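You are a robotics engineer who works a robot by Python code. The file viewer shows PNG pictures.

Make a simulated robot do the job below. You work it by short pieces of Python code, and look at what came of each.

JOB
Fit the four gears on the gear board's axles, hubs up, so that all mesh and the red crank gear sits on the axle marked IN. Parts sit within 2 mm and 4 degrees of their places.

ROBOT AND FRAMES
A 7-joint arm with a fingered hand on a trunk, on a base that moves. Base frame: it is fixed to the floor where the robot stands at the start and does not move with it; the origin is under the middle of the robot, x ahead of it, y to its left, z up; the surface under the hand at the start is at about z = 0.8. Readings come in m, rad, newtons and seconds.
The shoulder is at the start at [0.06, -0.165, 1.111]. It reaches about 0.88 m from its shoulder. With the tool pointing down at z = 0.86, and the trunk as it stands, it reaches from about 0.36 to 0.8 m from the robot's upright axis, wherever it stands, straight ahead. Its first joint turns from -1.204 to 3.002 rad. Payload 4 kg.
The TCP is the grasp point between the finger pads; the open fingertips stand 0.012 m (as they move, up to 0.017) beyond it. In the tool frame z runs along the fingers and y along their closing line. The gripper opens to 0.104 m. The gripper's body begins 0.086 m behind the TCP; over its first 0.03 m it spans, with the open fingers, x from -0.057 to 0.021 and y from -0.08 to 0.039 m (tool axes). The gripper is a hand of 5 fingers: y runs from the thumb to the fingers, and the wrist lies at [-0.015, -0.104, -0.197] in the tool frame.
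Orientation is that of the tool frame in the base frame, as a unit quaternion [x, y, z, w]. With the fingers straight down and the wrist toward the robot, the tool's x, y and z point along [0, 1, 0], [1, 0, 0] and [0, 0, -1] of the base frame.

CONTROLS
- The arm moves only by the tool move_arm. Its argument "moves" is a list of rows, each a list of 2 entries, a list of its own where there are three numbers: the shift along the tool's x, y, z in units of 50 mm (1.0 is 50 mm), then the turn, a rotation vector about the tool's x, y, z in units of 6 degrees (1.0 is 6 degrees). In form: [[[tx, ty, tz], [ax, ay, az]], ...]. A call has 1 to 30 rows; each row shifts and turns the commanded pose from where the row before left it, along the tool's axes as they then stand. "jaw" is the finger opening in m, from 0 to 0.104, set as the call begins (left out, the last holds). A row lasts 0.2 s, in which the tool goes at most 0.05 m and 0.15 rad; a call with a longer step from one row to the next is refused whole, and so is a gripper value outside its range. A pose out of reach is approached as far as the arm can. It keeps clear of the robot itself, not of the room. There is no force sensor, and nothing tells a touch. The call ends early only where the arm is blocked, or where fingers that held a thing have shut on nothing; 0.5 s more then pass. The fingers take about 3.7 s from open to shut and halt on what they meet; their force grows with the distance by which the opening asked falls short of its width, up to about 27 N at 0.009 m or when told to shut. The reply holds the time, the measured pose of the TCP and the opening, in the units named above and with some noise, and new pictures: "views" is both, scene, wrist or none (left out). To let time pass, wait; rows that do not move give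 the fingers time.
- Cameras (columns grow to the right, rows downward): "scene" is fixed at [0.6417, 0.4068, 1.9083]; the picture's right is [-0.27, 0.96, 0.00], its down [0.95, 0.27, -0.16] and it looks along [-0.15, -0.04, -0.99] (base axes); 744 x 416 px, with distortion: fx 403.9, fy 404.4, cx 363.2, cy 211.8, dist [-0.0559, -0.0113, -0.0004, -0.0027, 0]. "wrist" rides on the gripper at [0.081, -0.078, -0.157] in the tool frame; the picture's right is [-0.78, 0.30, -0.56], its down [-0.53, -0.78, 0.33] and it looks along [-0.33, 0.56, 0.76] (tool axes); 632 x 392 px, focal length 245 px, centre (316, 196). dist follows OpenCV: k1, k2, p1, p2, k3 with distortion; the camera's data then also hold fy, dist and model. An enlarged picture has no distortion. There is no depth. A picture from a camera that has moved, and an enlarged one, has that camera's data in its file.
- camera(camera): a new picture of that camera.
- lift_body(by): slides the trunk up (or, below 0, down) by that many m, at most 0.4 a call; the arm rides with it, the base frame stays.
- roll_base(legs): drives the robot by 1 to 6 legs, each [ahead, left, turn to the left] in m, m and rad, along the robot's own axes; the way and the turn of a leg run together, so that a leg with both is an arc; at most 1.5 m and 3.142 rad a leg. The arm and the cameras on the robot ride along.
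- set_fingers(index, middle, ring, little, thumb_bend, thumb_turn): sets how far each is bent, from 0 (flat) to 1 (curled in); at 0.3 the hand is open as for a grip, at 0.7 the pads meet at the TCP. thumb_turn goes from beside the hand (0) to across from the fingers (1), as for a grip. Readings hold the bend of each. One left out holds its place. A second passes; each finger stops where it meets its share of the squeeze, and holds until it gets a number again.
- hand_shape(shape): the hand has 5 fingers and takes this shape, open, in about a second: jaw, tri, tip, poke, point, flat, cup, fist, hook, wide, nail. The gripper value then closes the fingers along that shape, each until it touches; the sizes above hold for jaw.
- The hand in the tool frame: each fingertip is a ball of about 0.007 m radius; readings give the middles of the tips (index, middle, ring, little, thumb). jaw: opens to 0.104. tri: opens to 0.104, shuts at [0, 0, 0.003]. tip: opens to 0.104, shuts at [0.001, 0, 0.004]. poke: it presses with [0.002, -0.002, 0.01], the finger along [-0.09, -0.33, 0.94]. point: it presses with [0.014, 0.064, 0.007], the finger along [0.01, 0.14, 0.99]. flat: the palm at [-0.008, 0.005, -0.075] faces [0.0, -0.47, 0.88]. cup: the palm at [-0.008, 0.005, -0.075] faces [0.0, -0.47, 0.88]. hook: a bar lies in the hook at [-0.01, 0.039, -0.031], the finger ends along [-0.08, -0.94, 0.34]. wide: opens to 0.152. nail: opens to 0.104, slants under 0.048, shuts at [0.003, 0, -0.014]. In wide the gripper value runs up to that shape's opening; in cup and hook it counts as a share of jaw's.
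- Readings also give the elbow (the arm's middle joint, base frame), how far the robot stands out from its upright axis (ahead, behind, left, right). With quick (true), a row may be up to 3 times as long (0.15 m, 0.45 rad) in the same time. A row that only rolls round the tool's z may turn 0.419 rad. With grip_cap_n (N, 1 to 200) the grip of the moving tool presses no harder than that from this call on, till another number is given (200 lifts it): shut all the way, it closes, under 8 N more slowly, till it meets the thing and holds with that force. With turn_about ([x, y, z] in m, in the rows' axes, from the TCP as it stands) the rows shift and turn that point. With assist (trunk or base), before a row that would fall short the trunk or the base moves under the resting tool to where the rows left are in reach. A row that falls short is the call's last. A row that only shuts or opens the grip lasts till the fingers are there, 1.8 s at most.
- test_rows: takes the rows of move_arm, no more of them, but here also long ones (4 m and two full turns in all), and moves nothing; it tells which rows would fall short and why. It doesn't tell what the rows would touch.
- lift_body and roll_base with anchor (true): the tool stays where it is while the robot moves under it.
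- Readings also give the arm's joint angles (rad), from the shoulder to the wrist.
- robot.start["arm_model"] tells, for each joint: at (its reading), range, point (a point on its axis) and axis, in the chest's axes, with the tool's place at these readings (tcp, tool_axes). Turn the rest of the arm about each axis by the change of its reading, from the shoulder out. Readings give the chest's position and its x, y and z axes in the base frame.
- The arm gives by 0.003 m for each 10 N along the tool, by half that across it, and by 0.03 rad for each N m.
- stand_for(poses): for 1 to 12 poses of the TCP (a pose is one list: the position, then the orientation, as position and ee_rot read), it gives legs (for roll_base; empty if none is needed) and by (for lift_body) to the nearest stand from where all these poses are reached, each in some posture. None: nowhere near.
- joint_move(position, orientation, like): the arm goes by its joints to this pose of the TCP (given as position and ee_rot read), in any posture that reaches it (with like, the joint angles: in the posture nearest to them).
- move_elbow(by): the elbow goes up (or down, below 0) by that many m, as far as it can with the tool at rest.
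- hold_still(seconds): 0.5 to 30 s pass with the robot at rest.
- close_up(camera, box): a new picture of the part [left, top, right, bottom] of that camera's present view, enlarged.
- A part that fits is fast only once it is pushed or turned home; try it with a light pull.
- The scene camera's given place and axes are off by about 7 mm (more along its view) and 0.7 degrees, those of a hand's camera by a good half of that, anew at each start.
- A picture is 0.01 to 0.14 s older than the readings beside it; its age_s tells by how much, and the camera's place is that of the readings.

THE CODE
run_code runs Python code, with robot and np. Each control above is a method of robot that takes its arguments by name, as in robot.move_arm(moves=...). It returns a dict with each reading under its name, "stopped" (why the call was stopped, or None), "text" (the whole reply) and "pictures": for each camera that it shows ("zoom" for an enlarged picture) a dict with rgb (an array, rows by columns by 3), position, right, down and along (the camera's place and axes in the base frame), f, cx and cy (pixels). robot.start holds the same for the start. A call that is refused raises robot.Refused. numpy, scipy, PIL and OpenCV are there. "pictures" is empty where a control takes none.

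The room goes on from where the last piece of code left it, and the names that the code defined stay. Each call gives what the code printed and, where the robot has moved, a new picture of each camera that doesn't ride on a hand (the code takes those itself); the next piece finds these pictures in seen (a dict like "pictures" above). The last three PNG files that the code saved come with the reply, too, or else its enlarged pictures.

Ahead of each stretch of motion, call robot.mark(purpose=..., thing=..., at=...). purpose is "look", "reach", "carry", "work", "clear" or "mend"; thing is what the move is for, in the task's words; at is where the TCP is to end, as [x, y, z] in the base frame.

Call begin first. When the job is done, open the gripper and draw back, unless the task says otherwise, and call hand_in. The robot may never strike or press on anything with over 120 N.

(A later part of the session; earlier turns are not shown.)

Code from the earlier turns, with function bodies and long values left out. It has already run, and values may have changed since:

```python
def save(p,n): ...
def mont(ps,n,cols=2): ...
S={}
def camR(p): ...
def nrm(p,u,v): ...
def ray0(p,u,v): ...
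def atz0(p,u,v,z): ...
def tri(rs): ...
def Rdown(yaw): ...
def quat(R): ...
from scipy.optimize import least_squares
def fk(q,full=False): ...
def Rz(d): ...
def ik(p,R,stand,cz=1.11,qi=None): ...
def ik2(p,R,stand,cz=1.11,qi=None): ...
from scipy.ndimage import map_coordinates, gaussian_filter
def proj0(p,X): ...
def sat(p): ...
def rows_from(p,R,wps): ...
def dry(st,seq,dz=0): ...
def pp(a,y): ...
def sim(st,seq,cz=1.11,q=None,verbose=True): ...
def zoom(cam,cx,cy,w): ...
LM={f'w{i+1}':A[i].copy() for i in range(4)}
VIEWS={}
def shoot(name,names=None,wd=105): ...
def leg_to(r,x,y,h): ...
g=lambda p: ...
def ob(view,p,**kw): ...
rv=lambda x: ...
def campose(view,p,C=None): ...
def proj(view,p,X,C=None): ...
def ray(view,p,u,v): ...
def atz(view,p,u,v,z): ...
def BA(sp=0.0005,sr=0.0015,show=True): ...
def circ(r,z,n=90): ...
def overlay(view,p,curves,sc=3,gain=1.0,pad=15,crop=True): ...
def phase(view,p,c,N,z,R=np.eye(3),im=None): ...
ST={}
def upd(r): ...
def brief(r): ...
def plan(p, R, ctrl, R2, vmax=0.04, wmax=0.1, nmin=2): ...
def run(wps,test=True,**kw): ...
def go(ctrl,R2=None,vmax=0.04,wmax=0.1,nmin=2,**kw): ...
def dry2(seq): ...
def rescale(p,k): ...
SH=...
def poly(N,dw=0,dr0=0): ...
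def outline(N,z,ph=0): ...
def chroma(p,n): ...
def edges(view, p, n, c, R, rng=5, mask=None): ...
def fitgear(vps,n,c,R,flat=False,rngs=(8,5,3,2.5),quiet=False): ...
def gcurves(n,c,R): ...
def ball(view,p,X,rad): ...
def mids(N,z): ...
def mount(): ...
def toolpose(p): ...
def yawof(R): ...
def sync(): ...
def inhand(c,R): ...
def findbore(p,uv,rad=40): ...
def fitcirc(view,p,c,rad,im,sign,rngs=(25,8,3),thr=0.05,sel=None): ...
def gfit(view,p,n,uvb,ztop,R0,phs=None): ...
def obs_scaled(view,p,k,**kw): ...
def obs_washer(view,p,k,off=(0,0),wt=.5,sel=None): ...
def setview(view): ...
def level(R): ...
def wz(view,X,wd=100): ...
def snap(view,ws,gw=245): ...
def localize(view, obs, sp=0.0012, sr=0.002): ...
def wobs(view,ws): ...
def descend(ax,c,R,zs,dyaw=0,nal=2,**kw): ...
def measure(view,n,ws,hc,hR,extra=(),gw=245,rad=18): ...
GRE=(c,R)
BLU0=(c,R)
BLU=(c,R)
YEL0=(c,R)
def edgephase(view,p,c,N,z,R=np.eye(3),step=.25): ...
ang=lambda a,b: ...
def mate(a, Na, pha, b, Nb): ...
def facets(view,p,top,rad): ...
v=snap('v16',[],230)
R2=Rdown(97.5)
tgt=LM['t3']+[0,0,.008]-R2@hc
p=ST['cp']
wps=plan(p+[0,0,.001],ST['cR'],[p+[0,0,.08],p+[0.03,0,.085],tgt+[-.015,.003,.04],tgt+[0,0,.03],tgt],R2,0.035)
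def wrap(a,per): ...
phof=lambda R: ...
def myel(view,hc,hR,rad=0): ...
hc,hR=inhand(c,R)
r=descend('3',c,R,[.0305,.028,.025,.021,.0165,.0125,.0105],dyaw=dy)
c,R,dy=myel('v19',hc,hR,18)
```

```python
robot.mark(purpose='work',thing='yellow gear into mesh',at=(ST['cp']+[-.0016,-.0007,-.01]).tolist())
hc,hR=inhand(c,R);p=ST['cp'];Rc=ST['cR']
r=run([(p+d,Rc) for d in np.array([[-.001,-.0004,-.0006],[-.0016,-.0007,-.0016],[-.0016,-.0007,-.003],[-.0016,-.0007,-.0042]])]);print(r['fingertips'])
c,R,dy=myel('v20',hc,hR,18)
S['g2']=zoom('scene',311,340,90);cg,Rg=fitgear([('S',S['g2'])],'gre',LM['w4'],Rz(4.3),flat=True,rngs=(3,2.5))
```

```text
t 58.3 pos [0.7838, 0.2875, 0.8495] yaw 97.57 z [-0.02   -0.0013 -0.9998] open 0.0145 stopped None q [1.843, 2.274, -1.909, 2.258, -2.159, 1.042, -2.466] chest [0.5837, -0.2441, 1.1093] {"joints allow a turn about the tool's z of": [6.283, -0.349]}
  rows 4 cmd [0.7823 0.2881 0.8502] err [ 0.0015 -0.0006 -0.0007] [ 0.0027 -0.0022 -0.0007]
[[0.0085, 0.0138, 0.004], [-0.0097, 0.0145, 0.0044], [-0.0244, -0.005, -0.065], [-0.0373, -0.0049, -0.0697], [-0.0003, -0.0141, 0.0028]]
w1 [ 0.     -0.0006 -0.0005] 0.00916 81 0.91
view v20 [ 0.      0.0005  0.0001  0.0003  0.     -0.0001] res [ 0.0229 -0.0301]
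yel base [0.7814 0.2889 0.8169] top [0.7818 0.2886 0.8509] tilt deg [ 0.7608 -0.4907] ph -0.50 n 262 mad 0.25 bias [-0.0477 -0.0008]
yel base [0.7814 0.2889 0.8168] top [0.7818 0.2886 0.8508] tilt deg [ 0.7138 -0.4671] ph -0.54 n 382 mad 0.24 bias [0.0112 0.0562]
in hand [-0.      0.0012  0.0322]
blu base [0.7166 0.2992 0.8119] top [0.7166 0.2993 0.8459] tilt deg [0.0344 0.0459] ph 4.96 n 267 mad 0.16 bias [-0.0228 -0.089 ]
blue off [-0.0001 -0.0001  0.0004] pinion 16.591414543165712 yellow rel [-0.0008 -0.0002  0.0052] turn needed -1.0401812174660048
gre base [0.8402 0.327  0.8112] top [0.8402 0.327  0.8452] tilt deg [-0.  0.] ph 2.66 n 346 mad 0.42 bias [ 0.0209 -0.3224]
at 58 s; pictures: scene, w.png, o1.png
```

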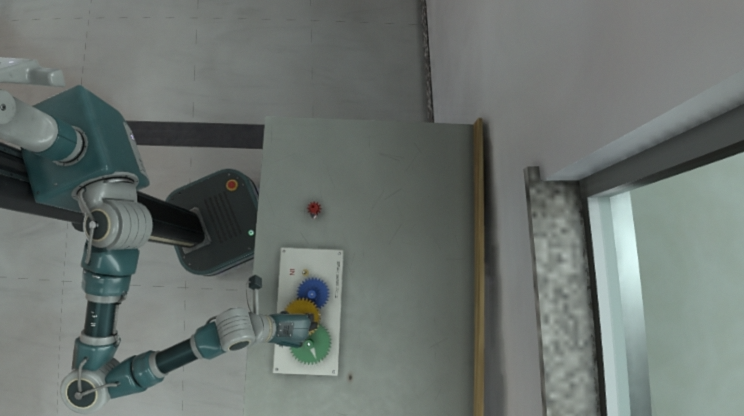

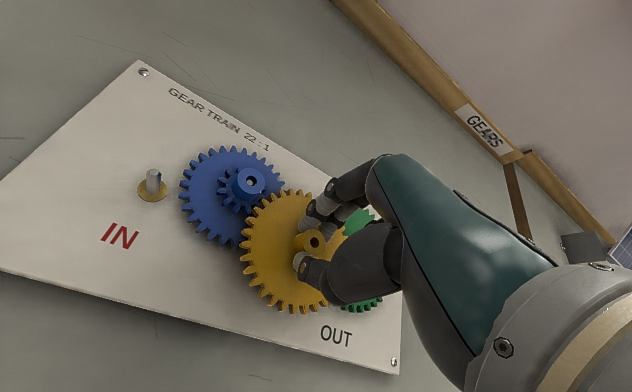

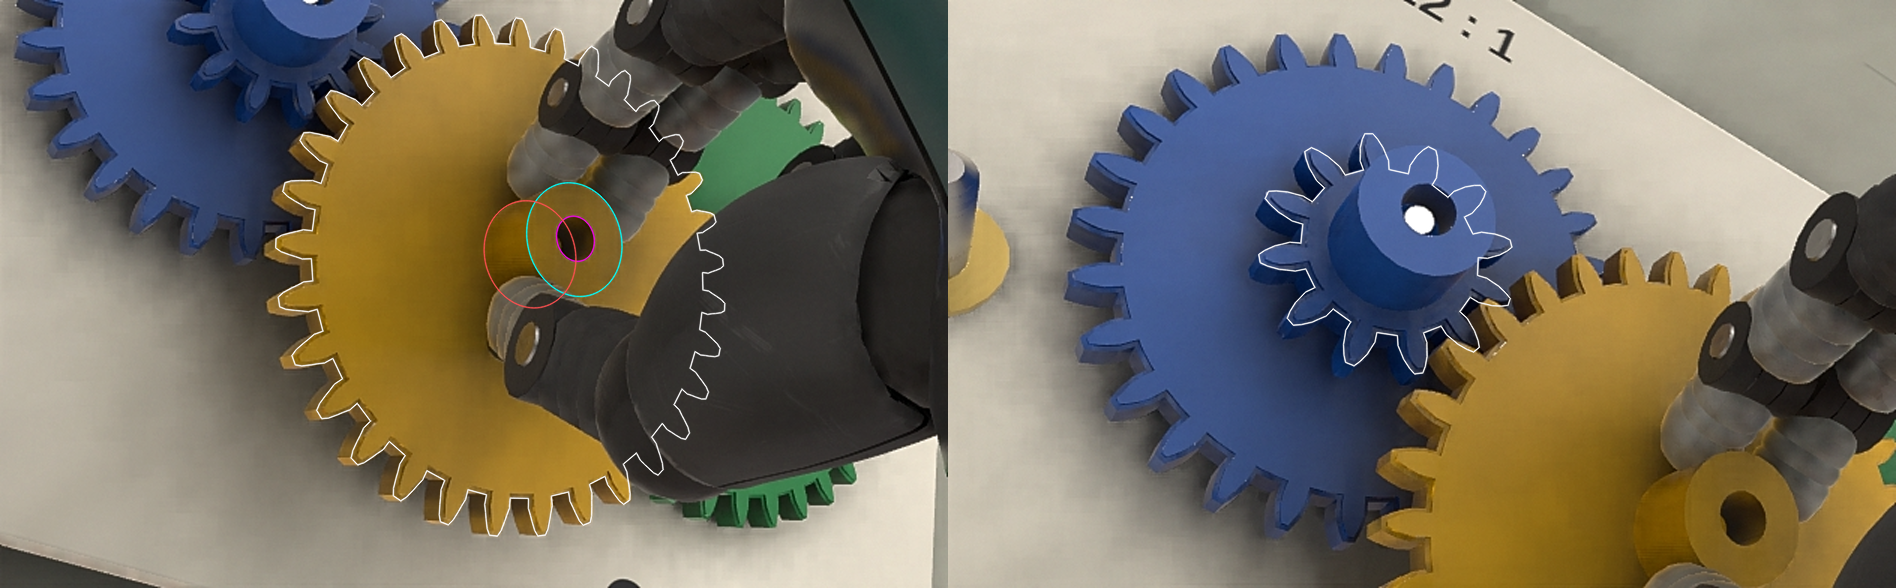

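```python
hc,hR=inhand(c,R);p=ST['cp'];Rc=ST['cR']
r=run([(p+[0,0,-d],Rc) for d in(.0015,.0032,.0046)]);print(r['fingertips'])
c,R,dy=myel('v21',hc,hR,0)
```

```text
t 59.5 pos [0.7835, 0.2875, 0.8455] yaw 97.57 z [-0.02   -0.0013 -0.9998] open 0.0149 stopped None q [1.862, 2.276, -1.934, 2.251, -2.171, 1.038, -2.471] chest [0.5836, -0.2443, 1.1096] {"joints allow a turn about the tool's z of": [5.76, -0.349]}
  rows 3 cmd [0.7822 0.2877 0.8444] err [ 0.0013 -0.0002  0.0011] [0.001  0.0001 0.0003]
[[0.009, 0.0141, 0.0041], [-0.0084, 0.0131, 0.0032], [-0.0249, -0.0044, -0.0663], [-0.0369, -0.0045, -0.0707], [0.0012, -0.0144, 0.0019]]
w1 [ 0.0006 -0.0004 -0.0005] 0.00916 81 0.97
view v21 [-0.0005  0.0003  0.0002  0.0002  0.0003  0.    ] res [-0.0085 -0.0467]
yel base [0.7815 0.2889 0.8122] top [0.7813 0.2894 0.8462] tilt deg [-0.2695  0.744 ] ph 0.09 n 244 mad 0.25 bias [0.0287 0.0199]
yel base [0.7814 0.2889 0.8123] top [0.7813 0.2893 0.8463] tilt deg [-0.2704  0.7669] ph 0.08 n 352 mad 0.26 bias [0.0989 0.0288]
in hand [-0.0001  0.0004  0.0319]
blu base [0.7164 0.2989 0.8116] top [0.7163 0.299  0.8456] tilt deg [-0.0139  0.0909] ph 3.27 n 270 mad 0.16 bias [ 0.0102 -0.168 ]
blue off [-0.0003 -0.0004  0.0001] pinion 14.903029483341879 yellow rel [-0.0008 -0.0002  0.0008] turn needed -1.024591712434674
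at 60 s; pictures: scene, w.png, o1.png
```

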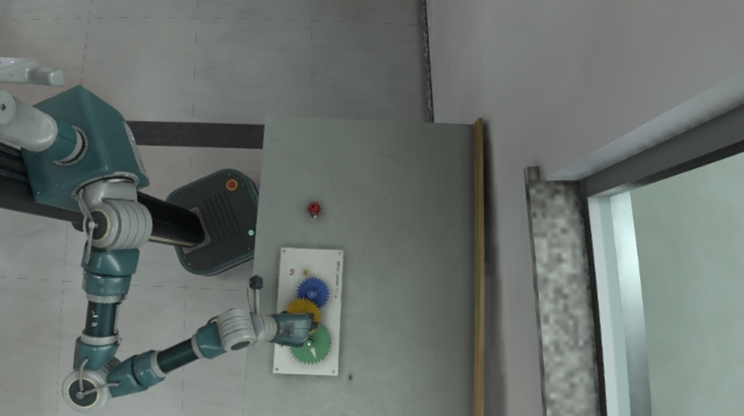

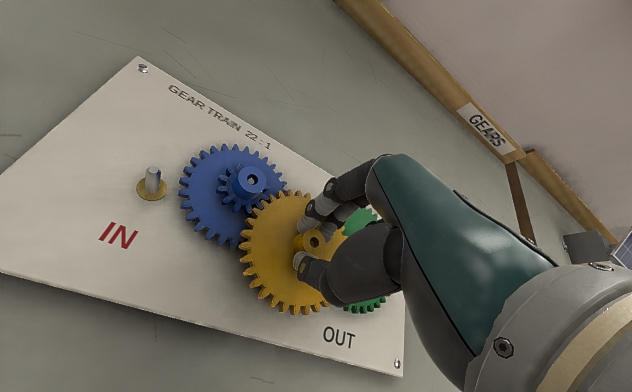

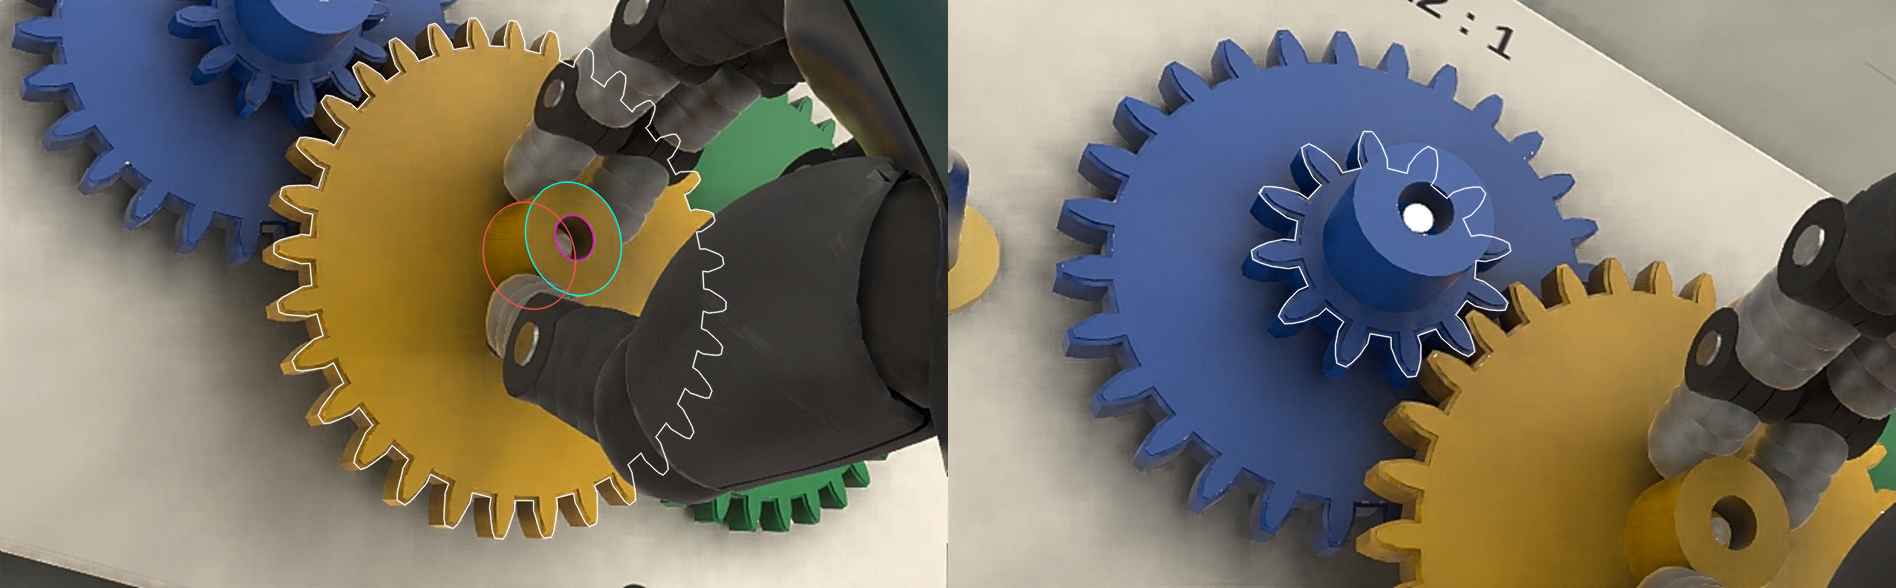

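```python
robot.mark(purpose='clear',thing='yellow gear',at=(ST['cp']+[0,0,.04]).tolist())
r=robot.move_arm(moves=[[[0,0,0],[0,0,0]]],jaw=0.038);upd(r);brief(r)
hc,hR=inhand(c,R)
c,R,dy=myel('v22',hc+[0,0,.0005],hR,0);YEL=(c,R)
assert r['opening']>0.034 and abs(c[2]-LM['w3'][2])<0.0015
R2=Rdown(118);tgt=np.r_[LM['red'][:2],0.868];p=ST['cp']
robot.mark(purpose='reach',thing='red crank gear',at=[tgt[0],tgt[1],0.827])
r=go([p+[0,0,.085],p+[-.03,-.003,.09],tgt+[0.02,0.005,.055],tgt+[0,0,.035],tgt],R2,vmax=0.04)
sync()
v=snap('v23',[]);v['g']=wz('v23',LM['red']+[0.003,0,-.008],120);save(v['full'],'w.png')
c,R=gfit('v23',v['g'],'red',findbore(v['g'],proj('v23',v['g'],LM['red'])[0],22),LM['red'][2],None)
c,R=fitgear([('v23',v['g'])],'red',c,Rz(phof(R)),flat=True,rngs=(5,3));print(inhand(c,R)[0]);RED0=(c,R)
mont([overlay('v23',v['g'],gcurves('red',c,R),2,1.4,crop=False)],'o2.png',1)
```

```text
t 61.3 pos [0.7834, 0.2877, 0.8457] yaw 97.57 z [-0.02   -0.0013 -0.9998] open 0.0389 stopped None q [1.862, 2.274, -1.934, 2.251, -2.171, 1.04, -2.471] chest [0.5835, -0.2443, 1.1096] {"joints allow a turn about the tool's z of": [5.76, -0.349]}
w1 [ 0.0005 -0.0003 -0.0005] 0.00917 81 0.9
view v22 [-0.0004  0.0002  0.0002  0.0002  0.0002  0.    ] res [-0.0087 -0.0367]
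yel base [0.7816 0.2891 0.8117] top [0.7815 0.2891 0.8457] tilt deg [-0.0552 -0.043 ] ph 0.21 n 242 mad 0.32 bias [-0.0773  0.1481]
yel base [0.7815 0.2891 0.8117] top [0.7815 0.2891 0.8457] tilt deg [-0.0532  0.0116] ph 0.20 n 348 mad 0.31 bias [0.0651 0.1633]
in hand [-0.0003  0.0006  0.0327]
blu base [0.7164 0.2987 0.812 ] top [0.7164 0.2988 0.846 ] tilt deg [0.0222 0.0568] ph 3.24 n 262 mad 0.26 bias [ 0.0692 -0.1954]
blue off [-0.0002 -0.0006  0.0005] pinion 14.869887433011344 yellow rel [-0.0006  0.0001  0.0002] turn needed -1.1323106172683435
t 64.8 pos [0.4948, 0.2354, 0.8708] yaw 117.54 z [-0.0019 -0.0005 -1.    ] open 0.0389 stopped None q [1.674, 1.377, -1.857, 2.421, -2.342, 1.274, -1.74] chest [0.5812, -0.2433, 1.1108] {"joints allow a turn about the tool's z of": [5.236, -0.698]}
  rows 12 cmd [0.4931 0.2354 0.868 ] err [0.0017 0.     0.0028] [-0.0005  0.0019 -0.008 ]
here [0.4931 0.2369 0.87  ] yaw 117.51 z [-0.0019 -0.0003 -1.    ] off cmd [-0.      0.0015  0.002 ] [-0.0003  0.0019 -0.0085]
red base [0.4922 0.2344 0.8006] top [0.4923 0.2344 0.8346] tilt deg [ 0.0972 -0.1563] ph 14.76 n 142 mad 0.35 bias [-0.1221 -0.1592]
red base [0.4924 0.2348 0.7998] top [0.4924 0.2348 0.8338] tilt deg [ 0. -0.] ph 14.63 n 140 mad 0.44 bias [-0.0304  0.0013]
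[ 0.0014 -0.0016  0.0702]
at 65 s; pictures: scene, o1.png, w.png, o2.png
```

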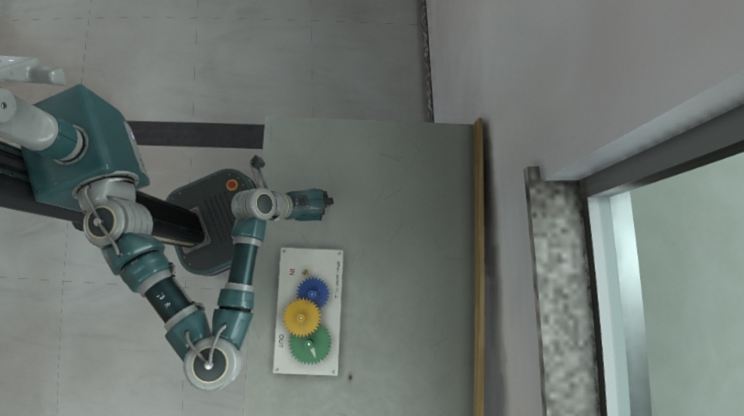

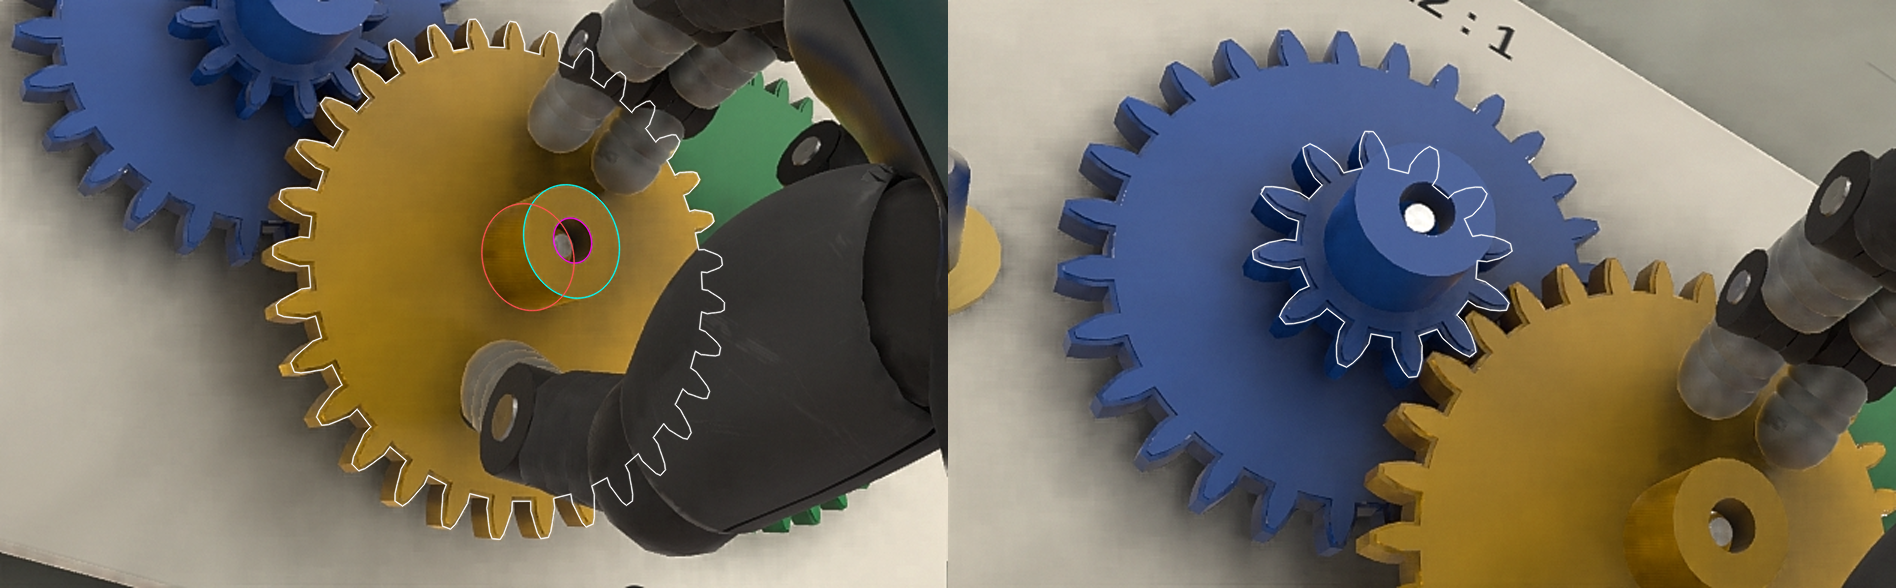

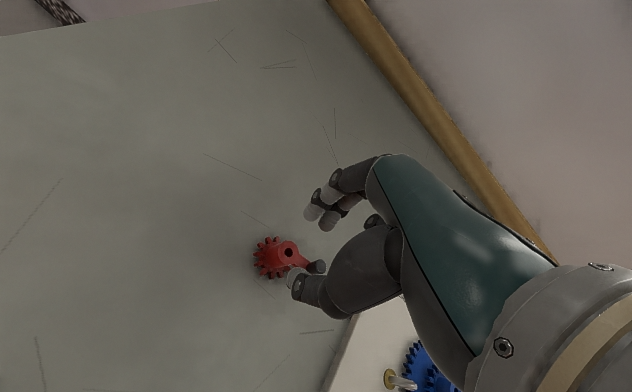

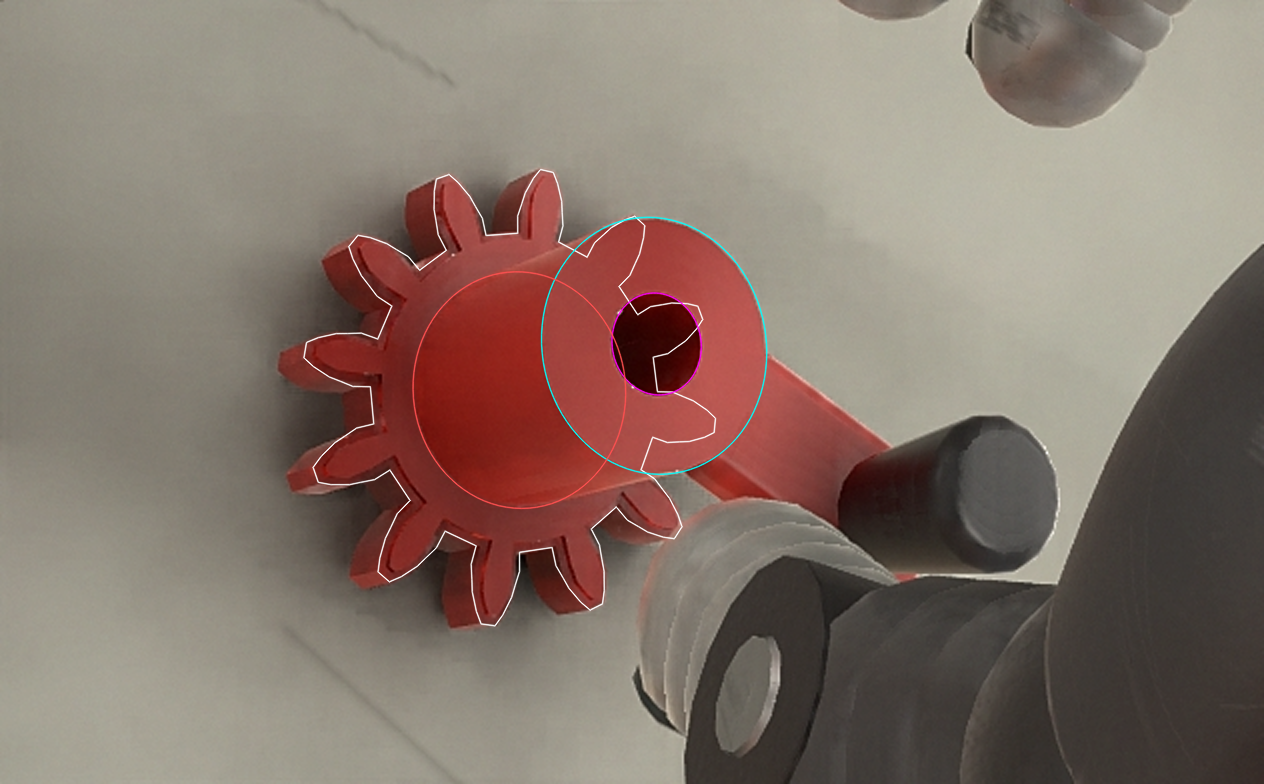

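```python
S['b2']=zoom('scene',312,295,90);cb,Rb_=fitgear([('S',S['b2'])],'blu',LM['w2'],Rz(3.24),flat=True,rngs=(3,2.5))
need=mate('w2',28,phof(Rb_),'w1',12);print('red needs',need,'turn',wrap(need-14.63,30))
c,R=RED0;uv=proj('v23',v['g'],c+[0,0,.034])[0];c=atz('v23',v['g'],*uv,0.8327)-[0,0,.034]
R2=Rdown(117);tgt=c-R2@np.array([-0.0003,0.0,0.0278])
r=go([np.r_[tgt[:2],0.852],tgt],R2,vmax=0.014)
r=robot.move_arm(moves=[[[0,0,0],[0,0,0]]],jaw=0.0125,grip_cap_n=14);upd(r);brief(r);print(r['fingertips'])
sync()
v=snap('v24',[],130);save(v['full'],'w.png')
c,R=gfit('v24',v['g'],'red',findbore(v['g'],proj('v24',v['g'],c+[0,0,.034])[0],22),c[2]+.034,None);hc,hR=inhand(c,R);print(hc)
mont([overlay('v24',v['g'],gcurves('red',c,R),2,1.3,crop=False)],'o2.png',1)
for y in(80,90,100,110,120): print(y,dry2([('red',.89,117),('a1',.89,y),('a1',.838,y)]))
```

```text
blu base [0.7165 0.2994 0.8155] top [0.7165 0.2994 0.8495] tilt deg [-0.  0.] ph 3.28 n 346 mad 0.54 bias [-0.1586 -0.2764]
red needs 11.262250988650294 turn -3.367749011349707
t 66.5 pos [0.4941, 0.235, 0.8253] yaw 117.07 z [-0.0015 -0.0024 -1.    ] open 0.0389 stopped None q [1.609, 1.332, -1.972, 2.386, -2.505, 1.208, -1.63] chest [0.5811, -0.2417, 1.1126] {"joints allow a turn about the tool's z of": [5.236, -0.698]}
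  rows 6 cmd [0.4924 0.2352 0.8265] err [ 0.0017 -0.0002 -0.0012] [-0.0024  0.0015  0.0013]
t 68.1 pos [0.4936, 0.2351, 0.8258] yaw 117.07 z [ 0.0005 -0.0019 -1.    ] open 0.018 stopped None q [1.611, 1.33, -1.97, 2.384, -2.503, 1.21, -1.632] chest [0.5811, -0.2418, 1.1126] {"joints allow a turn about the tool's z of": [5.236, -0.698]}
[[0.0087, 0.014, 0.003], [-0.0095, 0.0142, 0.0034], [-0.025, -0.0072, -0.0603], [-0.0359, -0.0082, -0.0656], [0.0014, -0.0128, 0.0026]]
here [0.4925 0.2348 0.8256] yaw 117.18 z [ 0.0003 -0.0016 -1.    ] off cmd [ 0.0002 -0.0005 -0.0009] [-0.0016 -0.0003  0.0032]
red base [0.4924 0.2353 0.8002] top [0.492  0.2369 0.8342] tilt deg [-0.8269  2.6266] ph 3.50 n 107 mad 0.33 bias [ 0.0521 -0.0721]
[-0.0002  0.0006  0.0254]
80 every row is in reach
90 every row is in reach
100 every row is in reach
110 every row is in reach
120 every row is in reach
at 68 s; pictures: scene, w.png, o2.png
```

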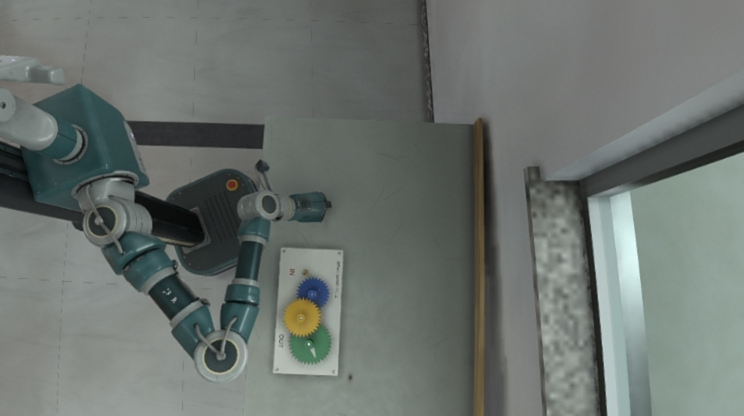

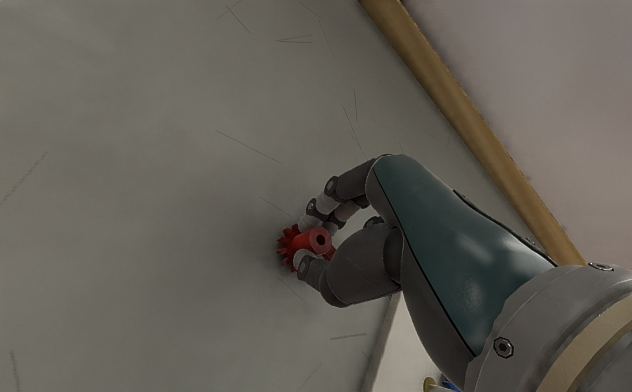

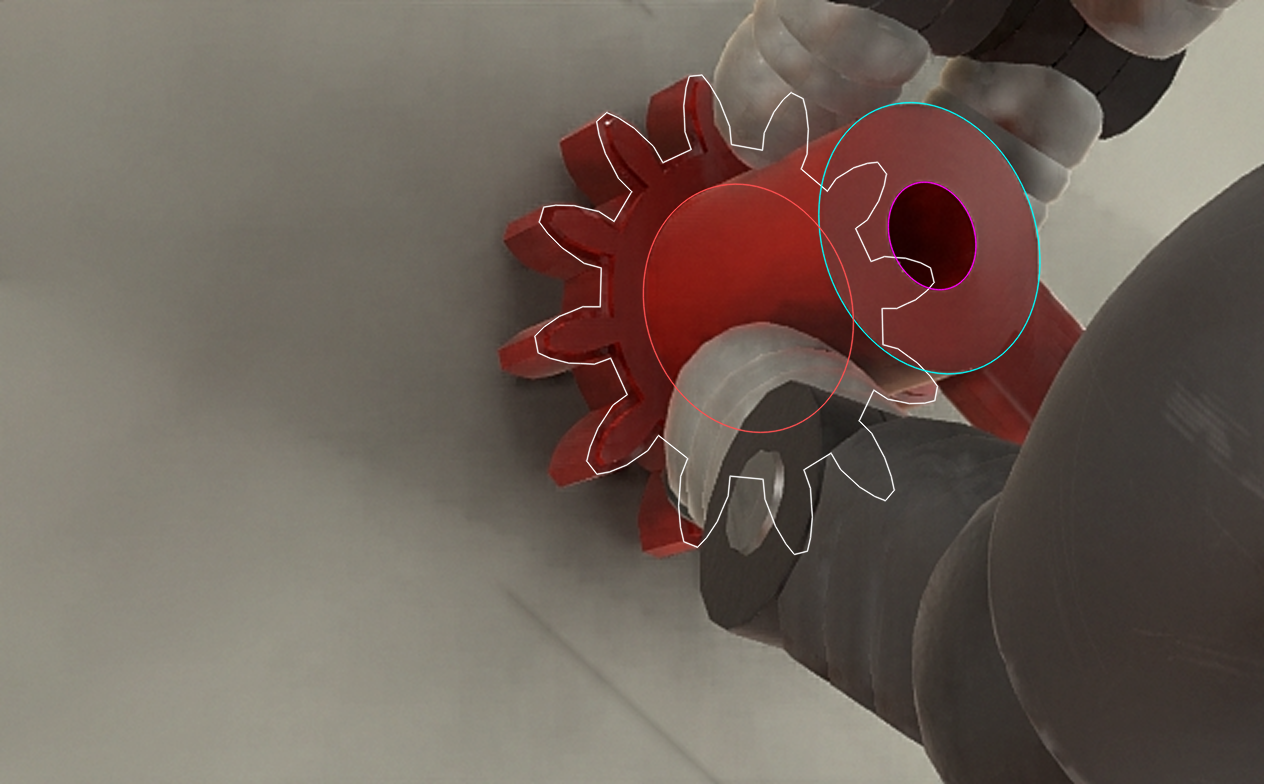

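```python
R2=Rz(wrap(need-phof(R),30)-30)@level(R)@ST['cR'];tgt=LM['t1']+[0,0,.010]-R2@hc;p=ST['cp']
robot.mark(purpose='carry',thing='red crank gear to the IN axle',at=(LM['w1']-R2@hc).tolist())
wps=plan(p+[0,0,.001],ST['cR'],[p+[0,0,.07],p+[0.02,0,.08],tgt+[-.015,-.002,.035],tgt+[0,0,.025],tgt],R2,0.03)
r=run([(p,ST['cR']),(p+[0,0,.001],ST['cR'])]+wps)
print(r['fingertips'])
v=snap('v25',['s1','s2','w1','s4'],130);save(v['full'],'w.png');setview('v25')
mont([v['g']]+[overlay('v25',v[k],[LM[k]+circ(.0042 if k[0]=='s' else .009,0)],1,1,crop=False) for k in ['w1','s4','s1','s2']],'o1.png',3)
```

```text
t 71.1 pos [0.6694, 0.2601, 0.8792] yaw 95.05 z [ 0.004   0.0462 -0.9989] open 0.0163 stopped None q [1.796, 1.97, -1.913, 2.508, -2.384, 1.307, -1.901] chest [0.5826, -0.2437, 1.1122] {"joints allow a turn about the tool's z of": [5.411, -0.698]}
  rows 13 cmd [0.6684 0.2612 0.8765] err [ 0.001  -0.0011  0.0027] [-0.0001 -0.0004  0.0017]
[[0.0083, 0.013, 0.0029], [-0.0092, 0.0139, 0.0041], [-0.0266, -0.0044, -0.0652], [-0.0372, -0.0061, -0.071], [0.0003, -0.0137, 0.0027]]
at 71 s; pictures: scene, w.png, o1.png
```

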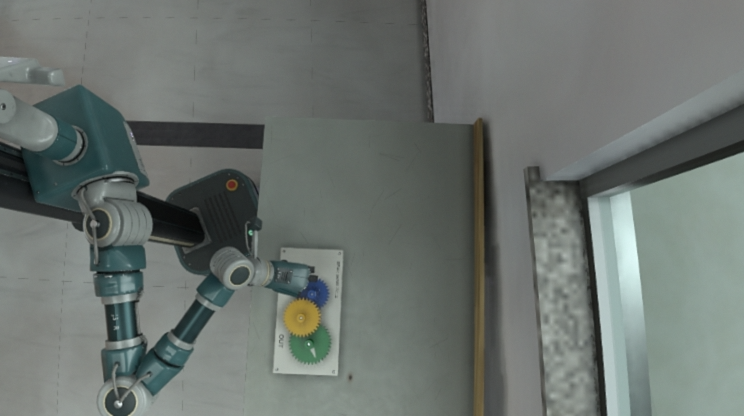

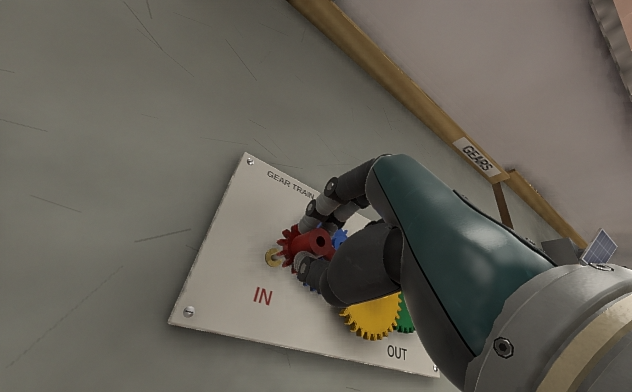

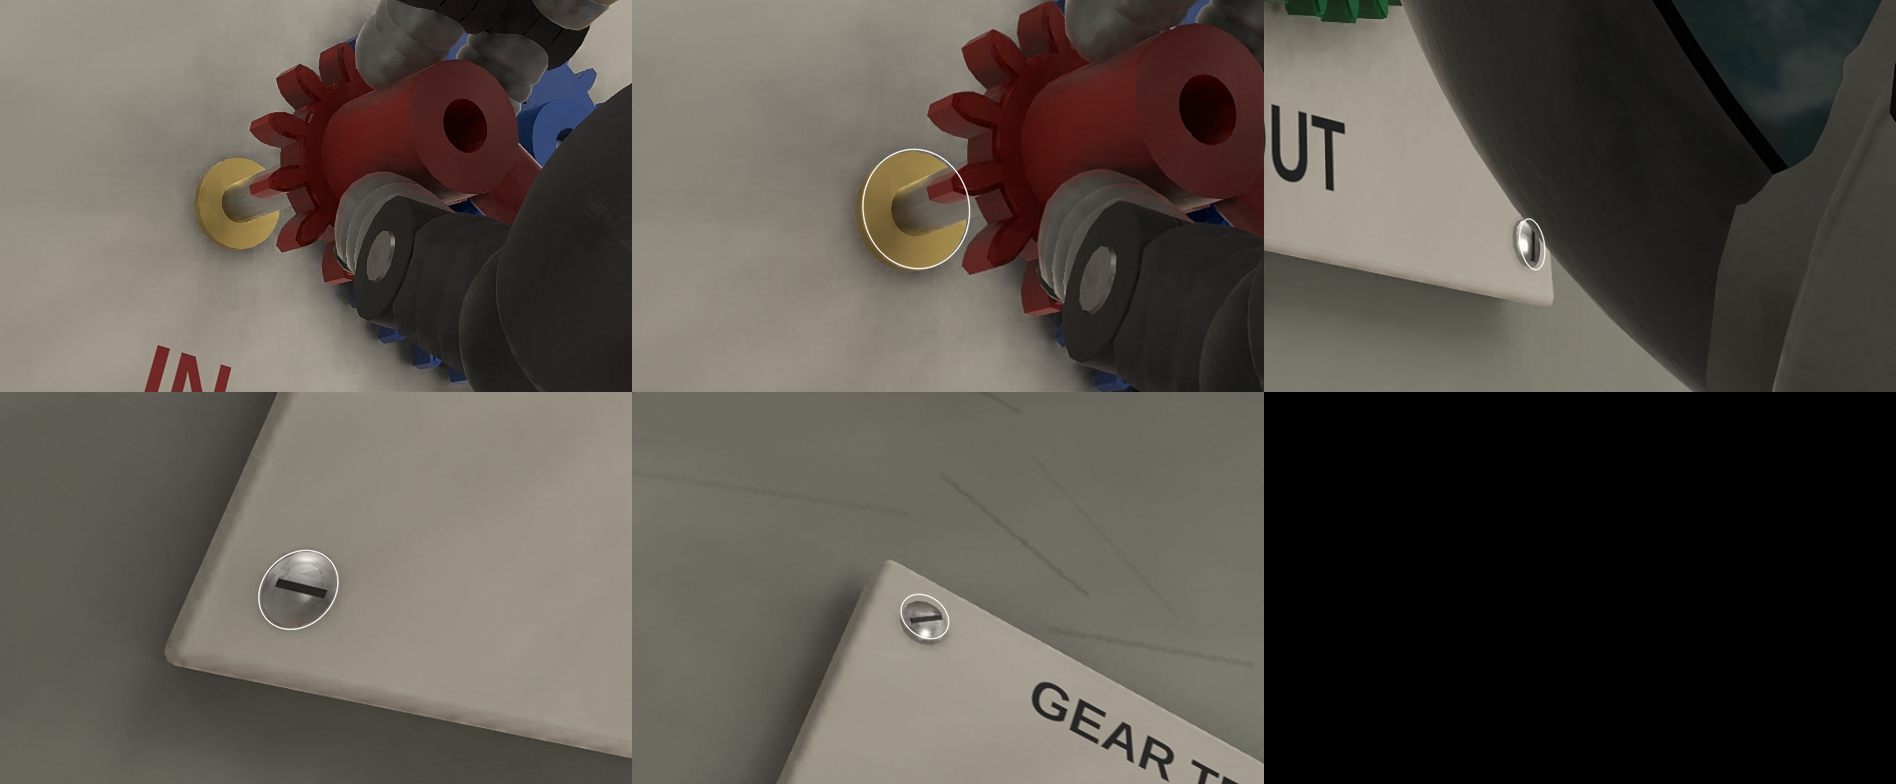

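```python
def rimedges(view,p,c,R,rng,rad=None):
    rad=rad or SH['rh'];im=gaussian_filter(np.asarray(p['rgb']).astype(float),(.7,.7,0));Hh,Ww=im.shape[:2];out=[]
    M=circ(rad,SH['H'],96)[:-1];uv=proj(view,p,c+M@R.T);t=np.roll(uv,-1,0)-np.roll(uv,1,0);nn=np.c_[t[:,1],-t[:,0]];nn/=np.linalg.norm(nn,axis=1)[:,None];nn*=np.sign(((uv-uv.mean(0))*nn).sum(1))[:,None]
    ts=np.arange(-rng-.5,rng+.51,.125)
    for i in range(96):
        if not(8<uv[i,0]<Ww-8 and 8<uv[i,1]<Hh-8): continue
        q=uv[i]+np.outer(ts,nn[i])-.5;L=np.stack([map_coordinates(im[...,k],[q[:,1],q[:,0]],order=1) for k in range(3)],1);d=np.linalg.norm(L[8:]-L[:-8],axis=1);j=np.argmax(d)
        if d[j]>6 and 0<j<len(d)-1: out.append((M[i],nn[i],uv[i]+ts[j+4]*nn[i],1.5,M[i]*[1,1,0]/rad,-2,True))
    return out
for vw,p,(cc,RR) in [('v22',VIEWS['v22']['g2'],YEL),('v15',VIEWS['v15']['h'],YEL0),('v14',VIEWS['v14']['g2'],BLU),('v8',VIEWS['v8']['g2'],GRE),('v9',VIEWS['v9']['g2'],BLU0),('v23',VIEWS['v23']['g'],RED0)]:
    e=[np.array(k) for k in zip(*rimedges(vw,p,cc,RR,4))]
    s=least_squares(lambda x:((proj(vw,p,cc+(e[0]+e[4]*x[2]+[x[0],x[1],0])@RR.T)-e[2])*e[1]).sum(1),np.zeros(3),x_scale=1e-3,loss='soft_l1',f_scale=.5);print(vw,s.x*1e3,len(s.fun))
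def fitred(vps,c,R,rngs=(6,4,3),rad=0.01045):
    for rng in rngs:
        E=[(v_,p,[np.array(k) for k in zip(*(edges(v_,p,'red',c,R,rng)+rimedges(v_,p,c,R,rng,rad)))]) for v_,p in vps]
        def f(x):
            R2=rv(x[3:6])@R
            return np.concatenate([((proj(v_,p,c+x[:3]+e[0]@R2.T)-e[2])*e[1]).sum(1)*e[3]+np.where(e[5]==-1,x[6],np.where(e[5]==-2,0,x[7]))*1e3*e[3] for v_,p,e in E]+[x[6:8]*2e3])
        s=least_squares(f,np.zeros(8),x_scale=1e-3,loss='soft_l1',f_scale=0.5);c=c+s.x[:3];R=rv(s.x[3:6])@R
    print('red base',c,'tilt',np.degrees(R[:2,2]),'ph %.2f'%phof(R),len(s.fun),np.median(np.abs(s.fun)),s.x[6:]*1e3,'in hand',inhand(c,R)[0],'at grip',inhand(c+R[:,2]*.024,R)[0])
    return c,R
v=VIEWS['v25']
localize('v25',[o[:3]+(1.0,) for o in wobs('v25',['w1'])]+[(v['s1'],LM['s1'],np.array([299.5,589-392]),2),(v['s2'],LM['s2'],np.array([926-632,620-392]),2),(v['s4'],LM['s4'],np.array([1527-1264,243]),3)])
c0,R0=ST['cp']+ST['cR']@hc,ST['cR']@hR;top=c0+R0[:,2]*.034
c,R=gfit('v25',v['g'],'red',findbore(v['g'],proj('v25',v['g'],top)[0],22),top[2],None)
for k in('g','g2','w1'): fitred([('v25',v[k])],c,R)
c,R=fitred([('v25',v[k]) for k in('g','g2','w1')],c,R);print('to tip',c-LM['t1'],'turn',wrap(need-phof(R),30))
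mont([overlay('v25',v['g2'],gcurves('red',c,R)+[LM['w1']+circ(.009,0),c+outline(12,SH['lo'][0])@R.T],4,1.4)],'o1.png',1)
```

```text
v22 [-0.0135 -0.0145 -0.0516] 73
v15 [-0.0259 -0.0345 -0.0602] 47
v14 [-0.0154 -0.0429 -0.05  ] 93
v8 [ 0.0283 -0.0364 -0.0414] 94
v9 [ 0.0073 -0.0133 -0.0546] 62
v23 [-0.0179 -0.0423 -0.1025] 77
w1 [-0.0004 -0.0006 -0.0005] 0.00924 83 0.85
view v25 [-0.0002 -0.0001  0.0013 -0.0001 -0.0004  0.0006] res [ 0.9911 -0.4077 -0.5295  0.216  -1.1469  0.2793 -0.2639  0.3226]
red base [0.6691 0.2618 0.8541] top [0.6693 0.2611 0.8881] tilt deg [ 0.3575 -1.1898] ph -15.43 n 109 mad 0.49 bias [-0.2684 -0.361 ]
red base [0.6696 0.2624 0.8528] tilt [ 0.6293 -0.7738] ph -15.59 175 0.3876659224021347 [ 0.0481 -0.0519] in hand [-0.0006  0.0002  0.0262] at grip [-0.001   0.001   0.0022]
red base [0.6697 0.2625 0.8526] tilt [ 0.6922 -0.756 ] ph -15.55 174 0.3360027587273774 [0.0828 0.0005] in hand [-0.0007  0.0003  0.0264] at grip [-0.0011  0.0011  0.0024]
red base [0.6697 0.2624 0.8527] tilt [ 0.6507 -0.688 ] ph -15.73 151 0.37474720436518305 [0.1957 0.0384] in hand [-0.0006  0.0002  0.0263] at grip [-0.001   0.001   0.0023]
red base [0.6696 0.2624 0.8527] tilt [ 0.7044 -0.7451] ph -15.59 498 0.3557162529497423 [ 0.1067 -0.0869] in hand [-0.0006  0.0003  0.0263] at grip [-0.001   0.0011  0.0023]
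to tip [ 0.001  -0.0005  0.0116] turn -3.148235482986351
at 71 s; pictures: o1.png
```

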